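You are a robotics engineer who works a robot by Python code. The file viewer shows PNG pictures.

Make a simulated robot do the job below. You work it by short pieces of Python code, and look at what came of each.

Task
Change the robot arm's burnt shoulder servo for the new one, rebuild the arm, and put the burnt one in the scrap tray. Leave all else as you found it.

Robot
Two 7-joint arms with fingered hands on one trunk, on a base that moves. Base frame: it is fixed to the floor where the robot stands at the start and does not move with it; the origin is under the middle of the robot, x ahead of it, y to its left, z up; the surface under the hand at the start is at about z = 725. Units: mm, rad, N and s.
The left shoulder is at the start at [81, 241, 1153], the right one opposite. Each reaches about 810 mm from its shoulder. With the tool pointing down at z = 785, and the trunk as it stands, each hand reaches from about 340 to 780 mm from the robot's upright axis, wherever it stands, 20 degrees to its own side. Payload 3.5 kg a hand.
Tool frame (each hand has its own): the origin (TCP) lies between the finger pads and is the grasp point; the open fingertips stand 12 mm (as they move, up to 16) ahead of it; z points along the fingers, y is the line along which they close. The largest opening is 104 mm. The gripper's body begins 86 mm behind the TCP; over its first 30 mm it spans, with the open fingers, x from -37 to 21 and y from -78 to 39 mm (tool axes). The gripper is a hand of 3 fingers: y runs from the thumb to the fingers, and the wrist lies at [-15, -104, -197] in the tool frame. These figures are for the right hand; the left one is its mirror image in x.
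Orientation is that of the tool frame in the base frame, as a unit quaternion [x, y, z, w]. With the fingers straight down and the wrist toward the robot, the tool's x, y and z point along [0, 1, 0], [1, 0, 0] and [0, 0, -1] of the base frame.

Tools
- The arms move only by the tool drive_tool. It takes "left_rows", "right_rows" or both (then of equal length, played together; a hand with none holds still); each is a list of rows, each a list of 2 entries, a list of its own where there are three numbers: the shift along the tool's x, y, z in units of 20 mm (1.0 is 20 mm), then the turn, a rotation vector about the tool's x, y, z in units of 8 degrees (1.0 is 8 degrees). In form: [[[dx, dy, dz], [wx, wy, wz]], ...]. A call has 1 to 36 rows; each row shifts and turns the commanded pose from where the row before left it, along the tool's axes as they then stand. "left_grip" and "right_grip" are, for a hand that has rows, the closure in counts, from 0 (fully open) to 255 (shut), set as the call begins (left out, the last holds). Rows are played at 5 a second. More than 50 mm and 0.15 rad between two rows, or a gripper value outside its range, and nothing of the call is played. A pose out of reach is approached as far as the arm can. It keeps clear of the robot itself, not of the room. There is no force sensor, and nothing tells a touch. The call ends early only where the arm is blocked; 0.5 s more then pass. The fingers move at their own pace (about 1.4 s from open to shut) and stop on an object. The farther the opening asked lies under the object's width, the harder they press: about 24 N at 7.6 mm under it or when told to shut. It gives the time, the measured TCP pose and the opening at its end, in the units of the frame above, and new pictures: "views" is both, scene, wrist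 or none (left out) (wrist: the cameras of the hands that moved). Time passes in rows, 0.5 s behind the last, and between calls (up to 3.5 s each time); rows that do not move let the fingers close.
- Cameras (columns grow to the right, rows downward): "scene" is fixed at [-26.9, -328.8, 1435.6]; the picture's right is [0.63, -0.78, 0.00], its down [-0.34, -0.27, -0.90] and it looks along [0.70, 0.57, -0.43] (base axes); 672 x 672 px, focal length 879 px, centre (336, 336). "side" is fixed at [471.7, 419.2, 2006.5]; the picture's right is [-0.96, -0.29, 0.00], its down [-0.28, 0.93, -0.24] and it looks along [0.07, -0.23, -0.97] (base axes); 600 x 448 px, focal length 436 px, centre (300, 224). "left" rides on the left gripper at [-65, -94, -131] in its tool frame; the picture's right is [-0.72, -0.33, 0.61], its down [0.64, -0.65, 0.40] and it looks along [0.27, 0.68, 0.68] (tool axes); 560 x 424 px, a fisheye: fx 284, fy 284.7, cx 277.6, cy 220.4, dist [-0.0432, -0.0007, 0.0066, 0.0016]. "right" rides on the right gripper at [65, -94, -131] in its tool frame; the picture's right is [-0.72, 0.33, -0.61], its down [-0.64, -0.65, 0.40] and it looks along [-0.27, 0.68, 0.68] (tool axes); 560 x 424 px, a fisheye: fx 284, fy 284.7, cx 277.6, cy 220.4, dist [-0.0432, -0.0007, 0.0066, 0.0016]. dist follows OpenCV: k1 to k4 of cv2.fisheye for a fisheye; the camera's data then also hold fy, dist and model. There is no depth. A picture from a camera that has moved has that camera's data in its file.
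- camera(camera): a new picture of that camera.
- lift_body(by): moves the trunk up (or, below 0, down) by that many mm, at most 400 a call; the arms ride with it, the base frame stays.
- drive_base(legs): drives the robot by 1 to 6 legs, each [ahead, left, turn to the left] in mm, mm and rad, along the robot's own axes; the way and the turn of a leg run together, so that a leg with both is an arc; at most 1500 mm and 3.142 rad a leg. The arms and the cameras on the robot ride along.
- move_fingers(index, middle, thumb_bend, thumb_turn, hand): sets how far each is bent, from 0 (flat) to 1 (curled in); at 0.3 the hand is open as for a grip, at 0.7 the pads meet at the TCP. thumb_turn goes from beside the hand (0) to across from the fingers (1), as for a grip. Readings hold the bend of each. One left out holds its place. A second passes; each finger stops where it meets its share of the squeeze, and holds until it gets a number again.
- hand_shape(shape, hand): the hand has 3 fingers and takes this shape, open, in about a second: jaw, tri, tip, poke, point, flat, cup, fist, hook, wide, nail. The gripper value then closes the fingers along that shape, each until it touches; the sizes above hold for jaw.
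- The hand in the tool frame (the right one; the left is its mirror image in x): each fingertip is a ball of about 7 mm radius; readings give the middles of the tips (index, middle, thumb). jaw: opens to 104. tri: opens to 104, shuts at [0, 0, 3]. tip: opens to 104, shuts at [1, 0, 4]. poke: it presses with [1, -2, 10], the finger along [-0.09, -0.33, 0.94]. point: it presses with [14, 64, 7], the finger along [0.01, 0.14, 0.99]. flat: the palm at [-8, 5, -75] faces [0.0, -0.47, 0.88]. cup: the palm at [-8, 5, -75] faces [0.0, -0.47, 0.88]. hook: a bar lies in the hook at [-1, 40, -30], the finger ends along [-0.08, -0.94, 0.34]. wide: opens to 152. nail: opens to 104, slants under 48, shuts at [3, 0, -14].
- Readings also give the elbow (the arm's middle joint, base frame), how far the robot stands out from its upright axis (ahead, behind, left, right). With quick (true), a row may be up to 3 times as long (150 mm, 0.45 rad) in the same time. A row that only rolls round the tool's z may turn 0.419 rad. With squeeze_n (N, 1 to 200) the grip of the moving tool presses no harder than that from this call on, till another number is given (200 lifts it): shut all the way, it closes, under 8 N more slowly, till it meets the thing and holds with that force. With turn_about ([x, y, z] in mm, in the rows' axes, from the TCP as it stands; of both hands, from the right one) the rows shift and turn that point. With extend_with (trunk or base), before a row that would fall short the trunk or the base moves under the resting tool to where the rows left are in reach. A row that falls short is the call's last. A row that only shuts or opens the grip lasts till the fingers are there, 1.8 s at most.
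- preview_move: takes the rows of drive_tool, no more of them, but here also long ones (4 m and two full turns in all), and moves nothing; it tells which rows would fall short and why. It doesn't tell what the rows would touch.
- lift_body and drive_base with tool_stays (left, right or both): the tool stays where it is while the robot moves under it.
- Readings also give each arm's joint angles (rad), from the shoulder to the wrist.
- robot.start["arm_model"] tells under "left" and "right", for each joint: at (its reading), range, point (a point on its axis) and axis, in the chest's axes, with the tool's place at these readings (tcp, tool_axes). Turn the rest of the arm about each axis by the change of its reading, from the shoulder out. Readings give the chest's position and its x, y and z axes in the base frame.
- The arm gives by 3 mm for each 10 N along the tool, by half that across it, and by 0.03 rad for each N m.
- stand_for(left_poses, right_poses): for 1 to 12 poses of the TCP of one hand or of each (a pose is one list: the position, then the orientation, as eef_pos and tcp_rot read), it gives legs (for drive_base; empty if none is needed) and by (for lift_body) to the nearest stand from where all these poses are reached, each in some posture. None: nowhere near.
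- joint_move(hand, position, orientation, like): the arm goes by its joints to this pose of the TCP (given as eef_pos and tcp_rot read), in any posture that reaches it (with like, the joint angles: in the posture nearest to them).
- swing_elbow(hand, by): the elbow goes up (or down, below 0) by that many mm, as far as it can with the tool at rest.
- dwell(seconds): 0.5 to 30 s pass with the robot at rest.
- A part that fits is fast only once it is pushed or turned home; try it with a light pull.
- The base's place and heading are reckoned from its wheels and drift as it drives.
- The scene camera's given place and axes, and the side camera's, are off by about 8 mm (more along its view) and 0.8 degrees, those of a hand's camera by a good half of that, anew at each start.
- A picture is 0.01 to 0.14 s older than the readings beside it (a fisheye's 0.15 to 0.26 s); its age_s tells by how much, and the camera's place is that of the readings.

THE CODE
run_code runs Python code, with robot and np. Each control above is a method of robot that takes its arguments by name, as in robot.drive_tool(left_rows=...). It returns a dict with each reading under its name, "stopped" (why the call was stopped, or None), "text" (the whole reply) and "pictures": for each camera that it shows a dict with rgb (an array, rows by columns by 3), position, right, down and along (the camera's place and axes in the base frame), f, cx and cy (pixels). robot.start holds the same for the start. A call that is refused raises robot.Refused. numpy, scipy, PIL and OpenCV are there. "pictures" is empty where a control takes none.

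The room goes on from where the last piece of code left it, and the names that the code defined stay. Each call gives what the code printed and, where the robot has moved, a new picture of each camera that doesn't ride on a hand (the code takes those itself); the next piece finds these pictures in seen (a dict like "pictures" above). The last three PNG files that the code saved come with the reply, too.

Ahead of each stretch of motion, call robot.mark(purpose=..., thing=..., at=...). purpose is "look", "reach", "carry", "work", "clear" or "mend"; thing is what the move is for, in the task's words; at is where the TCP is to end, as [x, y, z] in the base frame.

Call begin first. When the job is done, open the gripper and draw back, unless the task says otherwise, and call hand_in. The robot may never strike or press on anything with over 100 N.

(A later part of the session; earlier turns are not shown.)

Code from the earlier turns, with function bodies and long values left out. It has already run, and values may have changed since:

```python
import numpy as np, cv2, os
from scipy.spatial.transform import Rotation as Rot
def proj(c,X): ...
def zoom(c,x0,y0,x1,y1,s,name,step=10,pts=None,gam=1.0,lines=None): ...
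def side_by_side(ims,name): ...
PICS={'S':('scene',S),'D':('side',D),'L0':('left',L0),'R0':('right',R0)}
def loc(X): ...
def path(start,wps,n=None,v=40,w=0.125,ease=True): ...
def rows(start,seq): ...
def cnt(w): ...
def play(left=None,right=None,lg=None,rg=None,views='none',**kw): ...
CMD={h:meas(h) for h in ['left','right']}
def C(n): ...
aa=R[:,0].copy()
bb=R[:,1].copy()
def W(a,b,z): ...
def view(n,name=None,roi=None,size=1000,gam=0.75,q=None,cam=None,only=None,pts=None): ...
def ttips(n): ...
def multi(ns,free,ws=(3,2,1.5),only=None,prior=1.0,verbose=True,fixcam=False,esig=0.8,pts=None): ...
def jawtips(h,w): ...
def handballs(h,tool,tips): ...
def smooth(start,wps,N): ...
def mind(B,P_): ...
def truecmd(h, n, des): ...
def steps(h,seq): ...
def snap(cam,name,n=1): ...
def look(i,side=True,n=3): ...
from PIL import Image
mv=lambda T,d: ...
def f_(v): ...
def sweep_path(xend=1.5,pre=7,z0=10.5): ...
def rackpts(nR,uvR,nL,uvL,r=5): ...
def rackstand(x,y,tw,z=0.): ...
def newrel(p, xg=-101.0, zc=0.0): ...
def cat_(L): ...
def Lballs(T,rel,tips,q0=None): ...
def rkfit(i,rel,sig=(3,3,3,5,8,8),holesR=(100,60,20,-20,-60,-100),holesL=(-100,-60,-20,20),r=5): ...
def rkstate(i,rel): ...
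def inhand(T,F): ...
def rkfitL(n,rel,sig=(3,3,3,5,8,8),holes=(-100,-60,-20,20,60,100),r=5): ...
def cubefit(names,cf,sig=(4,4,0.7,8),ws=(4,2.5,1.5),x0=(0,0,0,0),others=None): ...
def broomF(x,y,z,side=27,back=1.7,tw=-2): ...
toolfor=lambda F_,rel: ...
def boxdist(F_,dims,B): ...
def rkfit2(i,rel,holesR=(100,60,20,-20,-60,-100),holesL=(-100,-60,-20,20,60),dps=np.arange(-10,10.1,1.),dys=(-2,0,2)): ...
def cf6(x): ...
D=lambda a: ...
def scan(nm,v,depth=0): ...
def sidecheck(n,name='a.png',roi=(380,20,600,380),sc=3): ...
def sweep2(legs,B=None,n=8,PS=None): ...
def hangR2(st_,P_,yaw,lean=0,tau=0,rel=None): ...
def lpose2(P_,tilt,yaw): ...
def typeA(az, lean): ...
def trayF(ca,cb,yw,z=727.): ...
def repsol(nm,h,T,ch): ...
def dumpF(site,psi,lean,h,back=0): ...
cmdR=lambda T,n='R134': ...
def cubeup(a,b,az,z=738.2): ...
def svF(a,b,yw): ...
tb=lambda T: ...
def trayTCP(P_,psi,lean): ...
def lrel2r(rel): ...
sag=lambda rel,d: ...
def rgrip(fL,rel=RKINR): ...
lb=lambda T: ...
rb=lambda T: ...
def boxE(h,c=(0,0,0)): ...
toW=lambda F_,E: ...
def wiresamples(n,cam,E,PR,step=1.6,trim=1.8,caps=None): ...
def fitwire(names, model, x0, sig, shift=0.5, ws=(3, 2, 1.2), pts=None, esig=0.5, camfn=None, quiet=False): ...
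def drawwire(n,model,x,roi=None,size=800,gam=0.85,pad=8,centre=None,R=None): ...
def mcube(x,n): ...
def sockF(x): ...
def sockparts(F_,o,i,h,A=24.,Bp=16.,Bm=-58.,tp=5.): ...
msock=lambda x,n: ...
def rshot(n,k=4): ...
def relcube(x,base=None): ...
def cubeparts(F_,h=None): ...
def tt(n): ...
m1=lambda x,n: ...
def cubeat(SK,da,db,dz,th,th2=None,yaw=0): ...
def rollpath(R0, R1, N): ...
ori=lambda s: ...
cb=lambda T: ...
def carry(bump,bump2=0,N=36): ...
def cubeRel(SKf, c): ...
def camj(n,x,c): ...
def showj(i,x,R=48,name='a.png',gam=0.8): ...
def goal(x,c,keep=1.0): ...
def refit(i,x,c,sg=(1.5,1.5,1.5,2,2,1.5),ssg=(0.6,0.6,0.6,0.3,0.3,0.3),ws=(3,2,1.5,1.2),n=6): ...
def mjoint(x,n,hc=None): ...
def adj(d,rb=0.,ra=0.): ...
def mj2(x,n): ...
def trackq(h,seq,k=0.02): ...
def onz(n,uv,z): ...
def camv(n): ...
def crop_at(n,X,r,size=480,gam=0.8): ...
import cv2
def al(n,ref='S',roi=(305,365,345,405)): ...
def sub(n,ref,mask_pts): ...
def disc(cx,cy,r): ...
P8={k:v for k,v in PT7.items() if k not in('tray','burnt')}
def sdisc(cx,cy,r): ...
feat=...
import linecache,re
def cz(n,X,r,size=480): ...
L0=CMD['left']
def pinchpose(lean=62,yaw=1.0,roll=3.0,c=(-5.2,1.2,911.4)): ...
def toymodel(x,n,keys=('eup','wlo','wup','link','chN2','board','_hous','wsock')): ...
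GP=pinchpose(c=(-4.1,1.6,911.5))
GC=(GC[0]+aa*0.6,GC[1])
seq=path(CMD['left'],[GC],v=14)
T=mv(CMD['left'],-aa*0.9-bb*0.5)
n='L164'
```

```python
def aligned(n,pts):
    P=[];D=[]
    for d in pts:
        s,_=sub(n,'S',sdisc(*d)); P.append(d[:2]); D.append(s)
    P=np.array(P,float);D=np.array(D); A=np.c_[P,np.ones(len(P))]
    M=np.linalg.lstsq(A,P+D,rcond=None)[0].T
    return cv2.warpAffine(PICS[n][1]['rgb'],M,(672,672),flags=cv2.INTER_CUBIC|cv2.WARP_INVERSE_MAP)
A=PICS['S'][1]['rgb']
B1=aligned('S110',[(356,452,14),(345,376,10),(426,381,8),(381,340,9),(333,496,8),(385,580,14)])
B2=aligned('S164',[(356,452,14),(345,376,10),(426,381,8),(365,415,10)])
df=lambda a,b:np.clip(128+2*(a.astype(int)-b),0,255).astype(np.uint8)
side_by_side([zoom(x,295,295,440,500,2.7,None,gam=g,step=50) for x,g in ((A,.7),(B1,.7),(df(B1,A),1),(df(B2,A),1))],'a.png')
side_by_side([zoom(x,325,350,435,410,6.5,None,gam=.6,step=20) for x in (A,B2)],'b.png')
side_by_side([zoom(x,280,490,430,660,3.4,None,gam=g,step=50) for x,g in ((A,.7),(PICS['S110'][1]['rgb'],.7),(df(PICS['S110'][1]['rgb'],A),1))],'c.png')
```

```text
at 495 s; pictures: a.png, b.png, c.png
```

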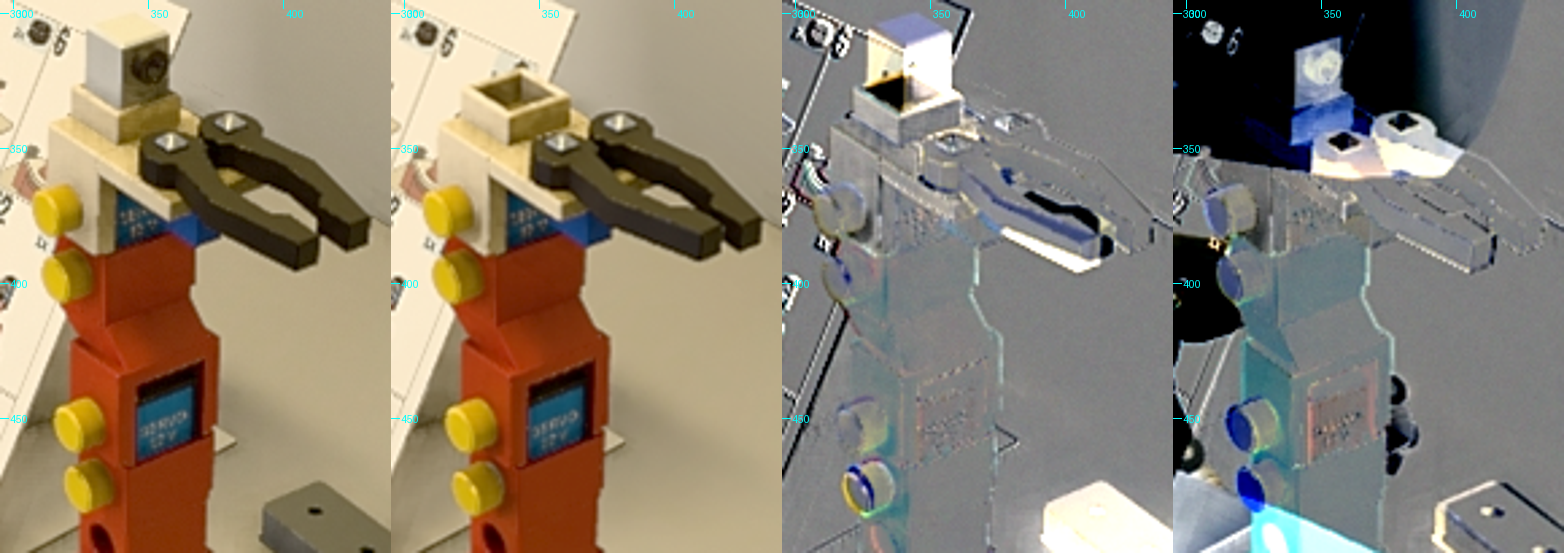

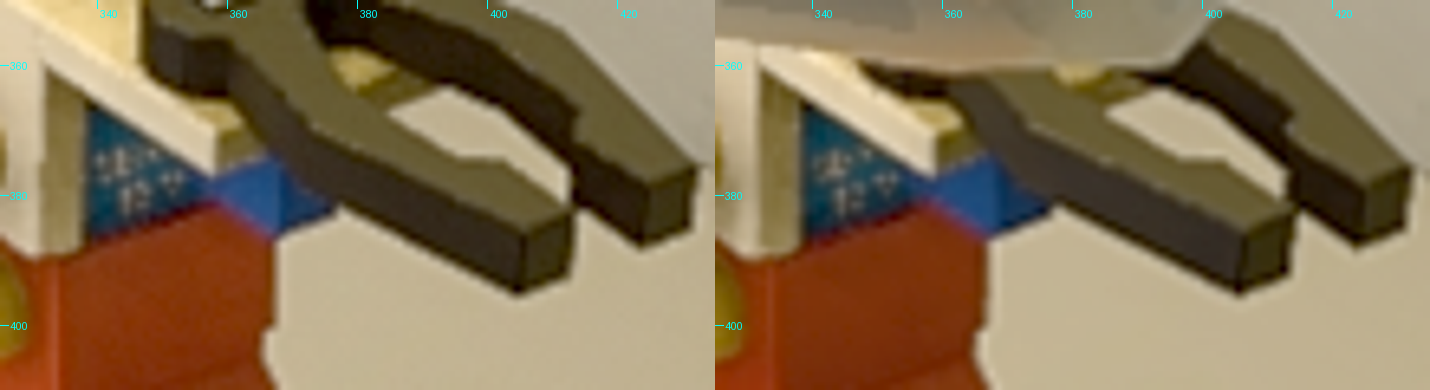

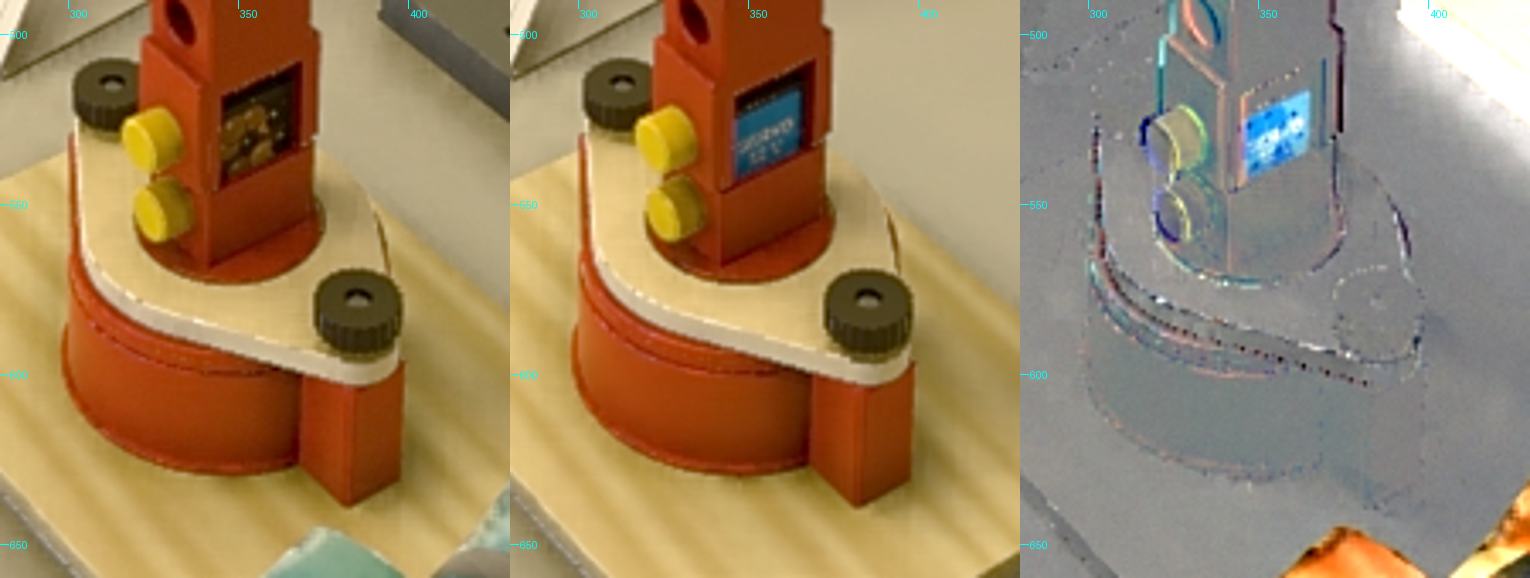

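```python
fe=(('flange',(348,568,9)),('plateL',(305,560,8)),('plateB',(384,600,8)),('plateR',(391,560,7)),('nutB',(385,578,13)),('nutA',(309,516,9)),('ring',(325,594,8)),('postB',(383,635,8)))
for n in [k for k in PICS if re.fullmatch(r'S\d+',k)]:
    out=[]
    for nm,d in fe:
        s,e=sub(n,'S',sdisc(*d))
        out.append('%s %5.2f %5.2f'%(nm,*s) if e<9 and max(map(abs,s))<3 else '%s  ---   ---'%nm)
    if sum('---' not in o for o in out)>1: print(n.ljust(5),' | '.join(out))
side_by_side([zoom(PICS[n][1],290,500,405,625,6.2,None,gam=.7,step=20) for n in ('S','S110')],'a.png')
```

```text
S16   flange  0.25 -0.04 | plateL  ---   --- | plateB  ---   --- | plateR  ---   --- | nutB -0.02  0.06 | nutA  ---   --- | ring -0.19 -0.24 | postB -0.02  0.00
S17   flange  0.24 -0.03 | plateL  ---   --- | plateB  ---   --- | plateR  ---   --- | nutB -0.02  0.06 | nutA  ---   --- | ring -0.13 -0.22 | postB -0.02 -0.00
S18   flange  0.25 -0.03 | plateL  ---   --- | plateB  ---   --- | plateR  ---   --- | nutB -0.02  0.06 | nutA  ---   --- | ring -0.14 -0.22 | postB -0.02 -0.01
S19   flange  0.29 -0.04 | plateL  ---   --- | plateB  ---   --- | plateR  ---   --- | nutB -0.02  0.06 | nutA  ---   --- | ring -0.11 -0.21 | postB -0.02 -0.01
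S20   flange  ---   --- | plateL  ---   --- | plateB  ---   --- | plateR  ---   --- | nutB -0.27  0.02 | nutA  ---   --- | ring  ---   --- | postB -0.06  0.10
S25   flange  0.37 -0.07 | plateL  ---   --- | plateB  ---   --- | plateR  ---   --- | nutB -0.01  0.07 | nutA  ---   --- | ring  ---   --- | postB  0.01 -0.02
S26   flange  ---   --- | plateL  ---   --- | plateB  ---   --- | plateR  0.12  0.14 | nutB -0.25  0.00 | nutA  ---   --- | ring  ---   --- | postB  ---   ---
S27   flange  ---   --- | plateL  ---   --- | plateB  ---   --- | plateR  ---   --- | nutB -0.24  0.03 | nutA  ---   --- | ring  ---   --- | postB -0.06  0.11
S28   flange  ---   --- | plateL  ---   --- | plateB  ---   --- | plateR  ---   --- | nutB -0.20  0.05 | nutA  ---   --- | ring  ---   --- | postB -0.05  0.08
S29   flange  0.51  0.01 | plateL  ---   --- | plateB  ---   --- | plateR  ---   --- | nutB -0.01  0.07 | nutA  ---   --- | ring  0.37 -0.13 | postB -0.02 -0.00
S31   flange  0.48  0.01 | plateL  ---   --- | plateB  ---   --- | plateR  ---   --- | nutB -0.00  0.07 | nutA  ---   --- | ring  0.33 -0.14 | postB -0.02  0.00
S39   flange  ---   --- | plateL  ---   --- | plateB  ---   --- | plateR  ---   --- | nutB  ---   --- | nutA  ---   --- | ring  0.67 -0.20 | postB  0.15  0.25
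S59   flange  1.99 -0.15 | plateL  ---   --- | plateB  0.61 -0.06 | plateR  ---   --- | nutB -0.03  0.06 | nutA  0.00  0.09 | ring  0.55 -0.18 | postB  0.08  0.13
S68   flange  1.12 -0.20 | plateL  ---   --- | plateB  0.68 -0.10 | plateR  0.33 -0.35 | nutB  0.08 -0.05 | nutA -0.08 -0.05 | ring  0.66 -0.22 | postB  0.01 -0.05
S69   flange  1.21 -0.20 | plateL  ---   --- | plateB  0.67 -0.07 | plateR  0.16 -0.47 | nutB  0.06 -0.05 | nutA -0.06 -0.07 | ring  0.64 -0.22 | postB  0.01 -0.03
S70   flange  1.36 -0.21 | plateL  ---   --- | plateB  0.68 -0.09 | plateR  0.11 -0.57 | nutB  0.05 -0.06 | nutA -0.07 -0.06 | ring  0.73 -0.19 | postB  0.02 -0.05
S71   flange  1.33 -0.21 | plateL  ---   --- | plateB  0.68 -0.10 | plateR  ---   --- | nutB  0.04 -0.06 | nutA -0.07 -0.06 | ring  0.70 -0.20 | postB  0.03 -0.04
S72   flange  0.55 -0.13 | plateL  ---   --- | plateB  0.66 -0.06 | plateR  0.04 -0.60 | nutB  0.08 -0.05 | nutA -0.07 -0.06 | ring  0.76 -0.20 | postB  0.03 -0.04
S73   flange  0.46 -0.13 | plateL  0.15 -1.50 | plateB  0.66 -0.06 | plateR  0.03 -0.57 | nutB  0.07 -0.05 | nutA -0.07 -0.05 | ring  0.75 -0.21 | postB  0.03 -0.04
S74   flange  0.81 -0.15 | plateL  0.15 -1.55 | plateB  0.66 -0.06 | plateR  ---   --- | nutB  0.07 -0.04 | nutA -0.07 -0.07 | ring  0.71 -0.22 | postB  0.02 -0.04
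S75   flange  1.03 -0.08 | plateL  0.11 -1.44 | plateB  0.67 -0.07 | plateR  ---   --- | nutB -0.04 -0.07 | nutA -0.07 -0.04 | ring  0.74 -0.20 | postB  0.08 -0.00
S76   flange  0.82 -0.15 | plateL  0.15 -1.55 | plateB  0.68 -0.06 | plateR  0.19 -0.44 | nutB -0.00 -0.02 | nutA -0.07 -0.08 | ring  0.74 -0.22 | postB -0.00 -0.05
S80   flange  ---   --- | plateL  ---   --- | plateB  ---   --- | plateR  ---   --- | nutB  ---   --- | nutA  ---   --- | ring  2.56  0.55 | postB  0.01 -0.05
S81   flange  1.16 -0.10 | plateL  ---   --- | plateB  ---   --- | plateR  ---   --- | nutB -0.04 -0.01 | nutA  ---   --- | ring  1.42  0.21 | postB -0.02 -0.06
S82   flange  0.70 -0.12 | plateL  ---   --- | plateB  ---   --- | plateR  ---   --- | nutB  ---   --- | nutA  ---   --- | ring  ---   --- | postB  0.00 -0.05
S83   flange  0.17 -0.11 | plateL  ---   --- | plateB  0.63 -0.07 | plateR  ---   --- | nutB -0.04 -0.01 | nutA  ---   --- | ring  ---   --- | postB  0.03 -0.09
S85   flange  0.72 -0.12 | plateL  0.19 -1.66 | plateB  0.67 -0.05 | plateR  0.36 -0.60 | nutB  0.02 -0.02 | nutA -0.03 -0.00 | ring  0.96 -0.11 | postB  0.03 -0.04
S110  flange  0.61 -0.13 | plateL  0.17 -0.68 | plateB  0.27 -0.01 | plateR  0.29 -0.71 | nutB  0.08  0.09 | nutA  0.02  0.04 | ring  0.74 -0.06 | postB  0.06  0.01
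at 495 s; pictures: a.png
```

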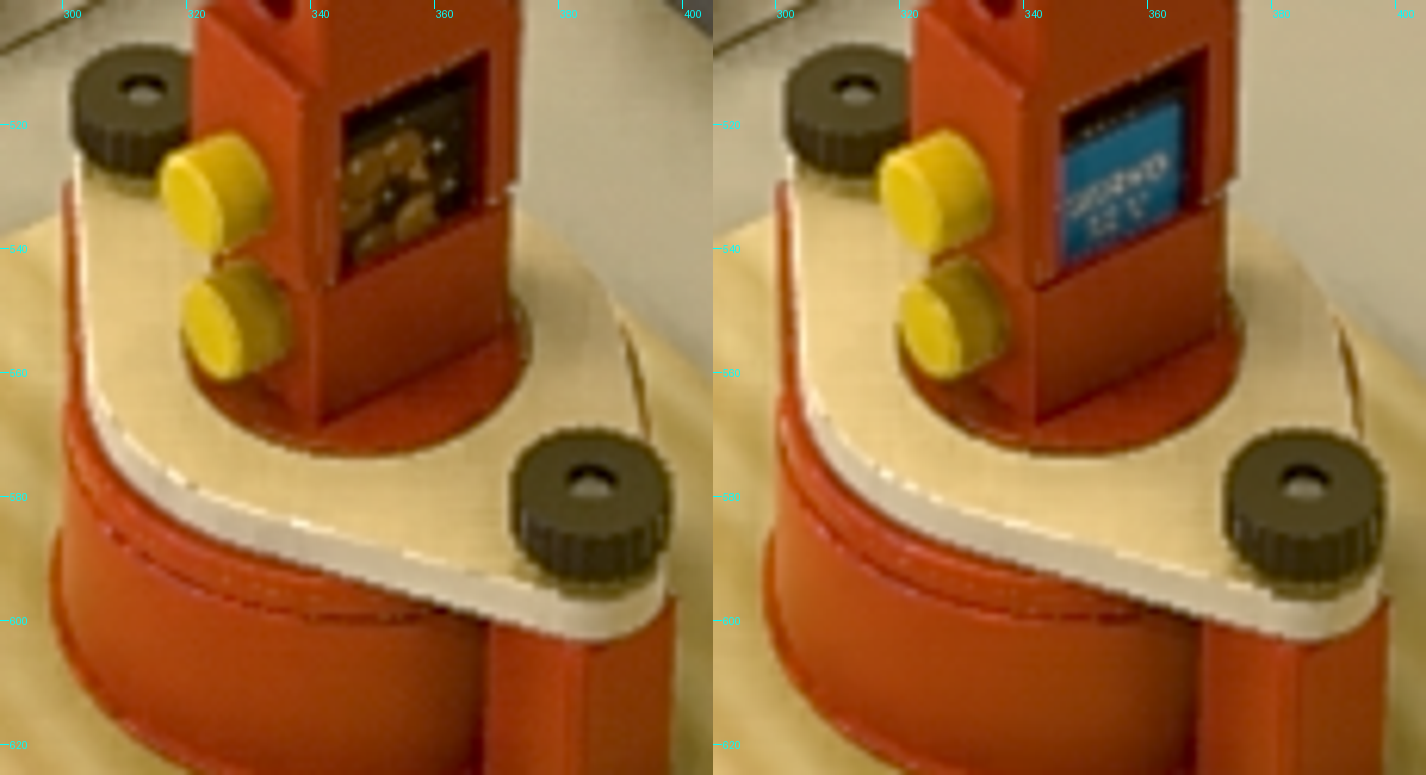

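```python
Lc=CMD['left']; Lo=(Lc[0]-Lc[1][:,2]*48,Lc[1])
LE=(W(-110,170,985),Rot.from_matrix(np.array([L0[1],Lc[1]])).mean(weights=[.6,.4]).as_matrix())
Ls=smooth(Lc,[Lo,(W(-40,98,960),Rot.from_matrix(np.array([L0[1],Lc[1]])).mean(weights=[.2,.8]).as_matrix()),LE],13)
print(steps('left',Ls),[mind(handballs('left',T,jawtips('left',74)),P8)[0] for T in Ls])
assert min(mind(handballs('left',T,jawtips('left',74)),P8)[0] for T in Ls)>=4
assert 'every row is in reach' in robot.preview_move(left_rows=rows(Lc,Ls))['text']
robot.mark(purpose='clear',thing='robot arm',at=list(map(float,LE[0])))
r=play(left=Ls)
look(165,n=8); snap('scene','S165',8)
Image.fromarray(C('L165')['rgb']).resize((1120,848),Image.BICUBIC).save('a.png')
side_by_side([zoom(PICS[n][1],295,350,440,500,4.6,None,gam=0.8,step=20) for n in ('S','S165')],'b.png')
for nm,d in (('cube',(291.5,195.5,7)),('hubF',(296.5,180,6)),('hubN',(306.5,186,6)),('br corner',(281,200,4)),('tipF',(312,157,5)),('tipN',(321,162,5)),('nutA',(308,203,5))):
    print('  ',nm,sub('D165','D',disc(*d)))
```

```text
(np.float64(26.3), np.float64(0.068)) [8, 9, 11, 21, 32, 45, 62, 79, 95, 110, 122, 132, 135]
t 497.5 stopped None
left loc [-109.38  171.51  986.5 ] err(loc) [0.62 1.51 1.5 ] rot err deg [-0.21  0.11 -0.28] w 73.5 tips [[-6.0, 43.6, 4.3], [11.6, 43.8, 4.2], [0.2, -44.8, 2.8]] q [1.445, 1.246, -1.082, 1.588, 2.115, -1.164, 0.037] el [-481.  204. 1091.]
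   cube ([0.29, 0.02], 7.3)
   hubF ([-0.14, -0.06], 12.1)
   hubN ([-0.22, -0.27], 11.3)
   br corner ([0.34, -0.35], 9.3)
   tipF ([-0.48, -0.29], 7.0)
   tipN ([-0.57, -0.32], 7.9)
   nutA ([-0.07, -0.08], 10.0)
at 498 s; pictures: scene, side, a.png, b.png
```

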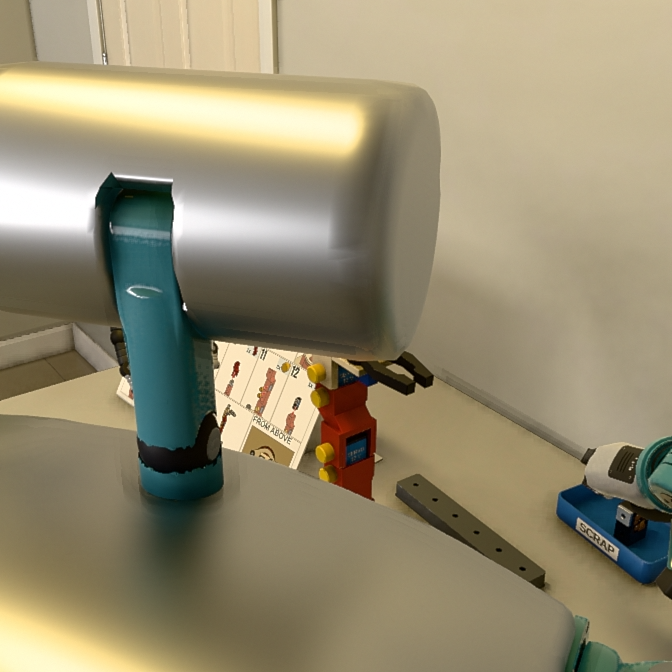

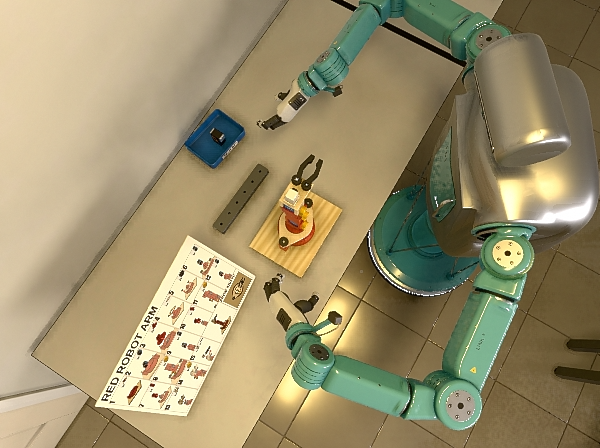

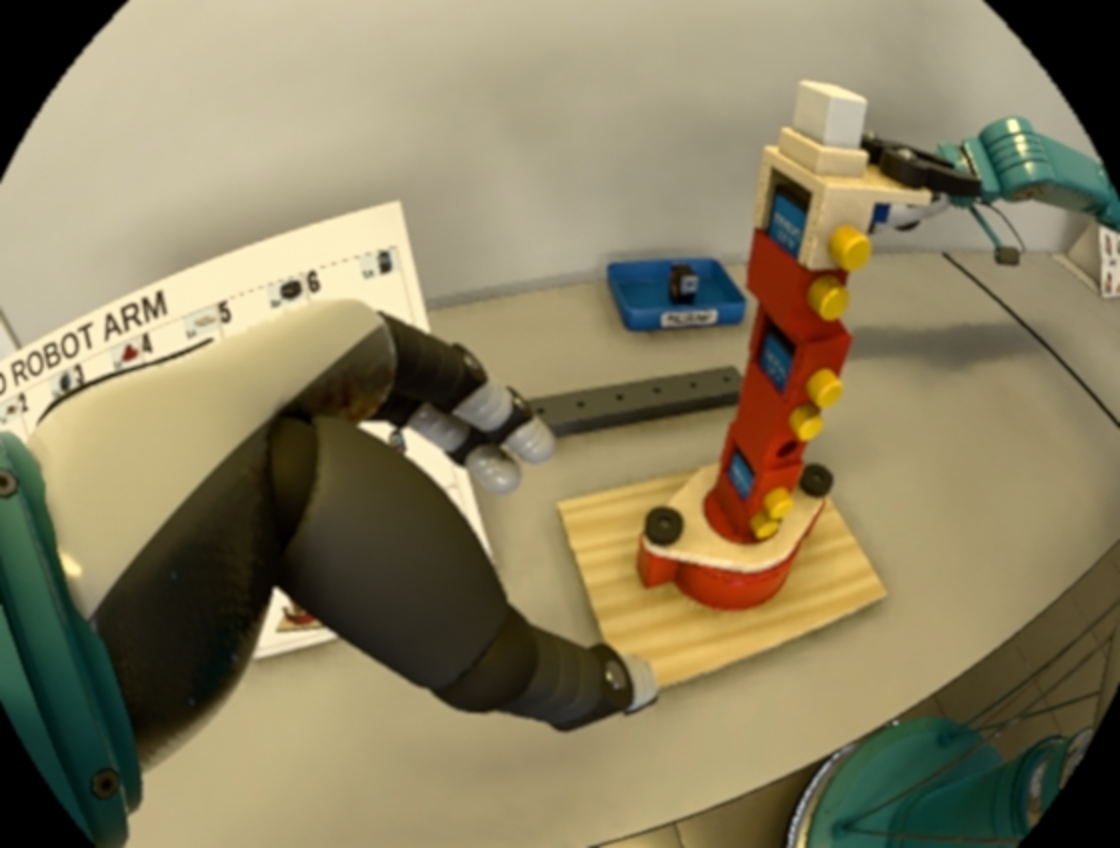

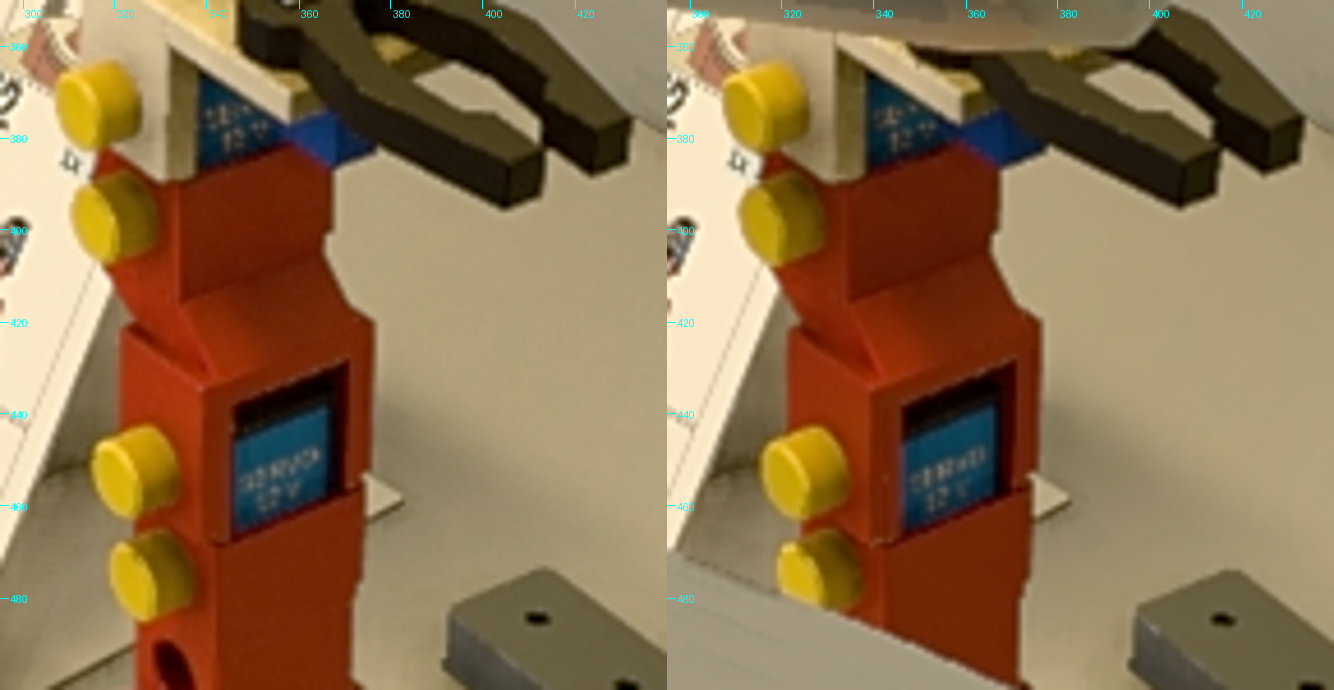

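```python
n='L165'
multi([n],{'ta':.3,'tb':.3},ws=(5,3,2,1.5),only=['board','_hous','nutA','nutB','sock','link','eup','chN','chN2','wlo','wup'],prior=2.0)
side_by_side([view(n,None,roi=(355,175,435,280),size=840,only=['lo','up','elo','eup']),zoom(C(n),355,175,435,280,8,None,gam=0.7)],'a.png')
```

```text
L165 TCP [-107.74  168.56  986.76] -cmd [ 2.26 -1.44  1.76] rot-cmd(loc) [-0.41 -0.24 -0.37] dp [ 1.2  -0.9   1.41] sd [0.65 0.67 0.44] n 414
{'ta': '1.04±0.23', 'tb': '0.59±0.22'} median res 0.35 px
at 498 s; pictures: a.png
```

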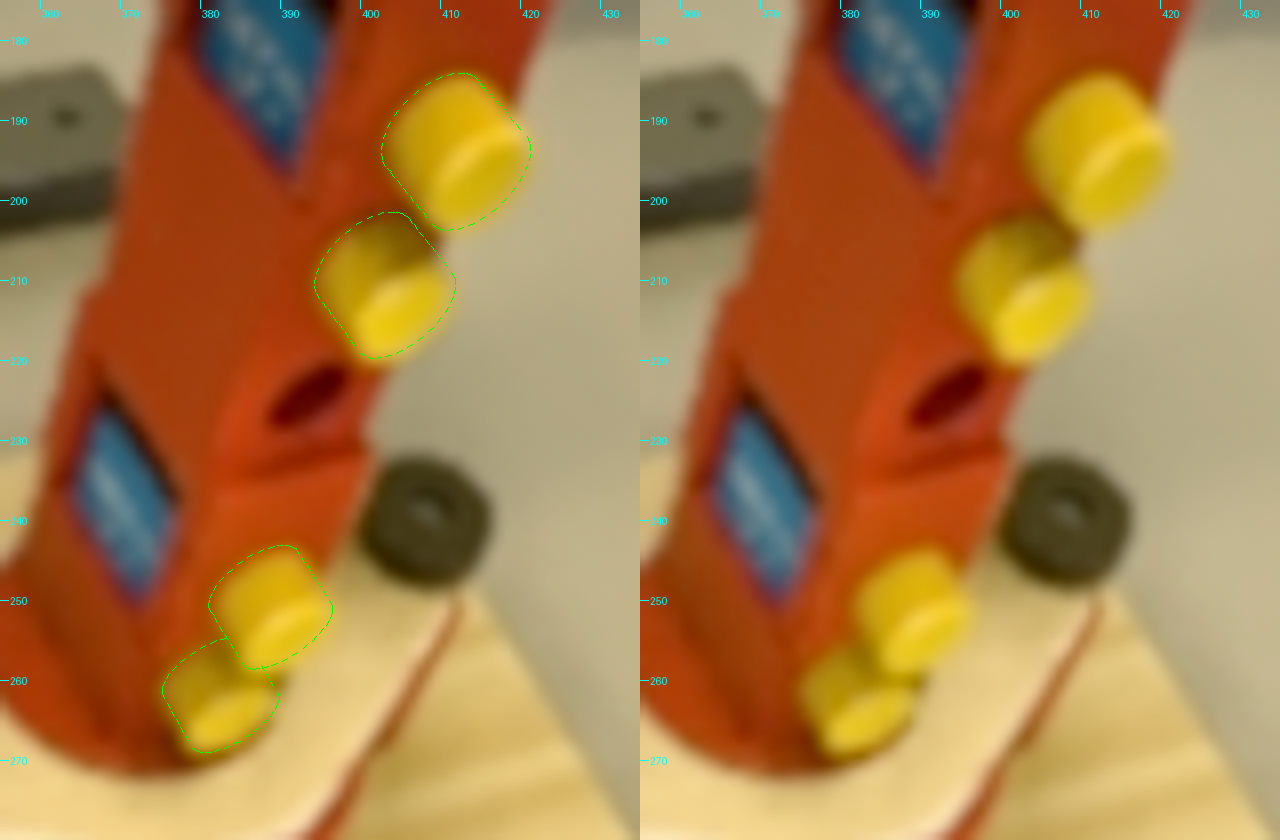

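Request:
hand_in()

```text
Handed in.
```

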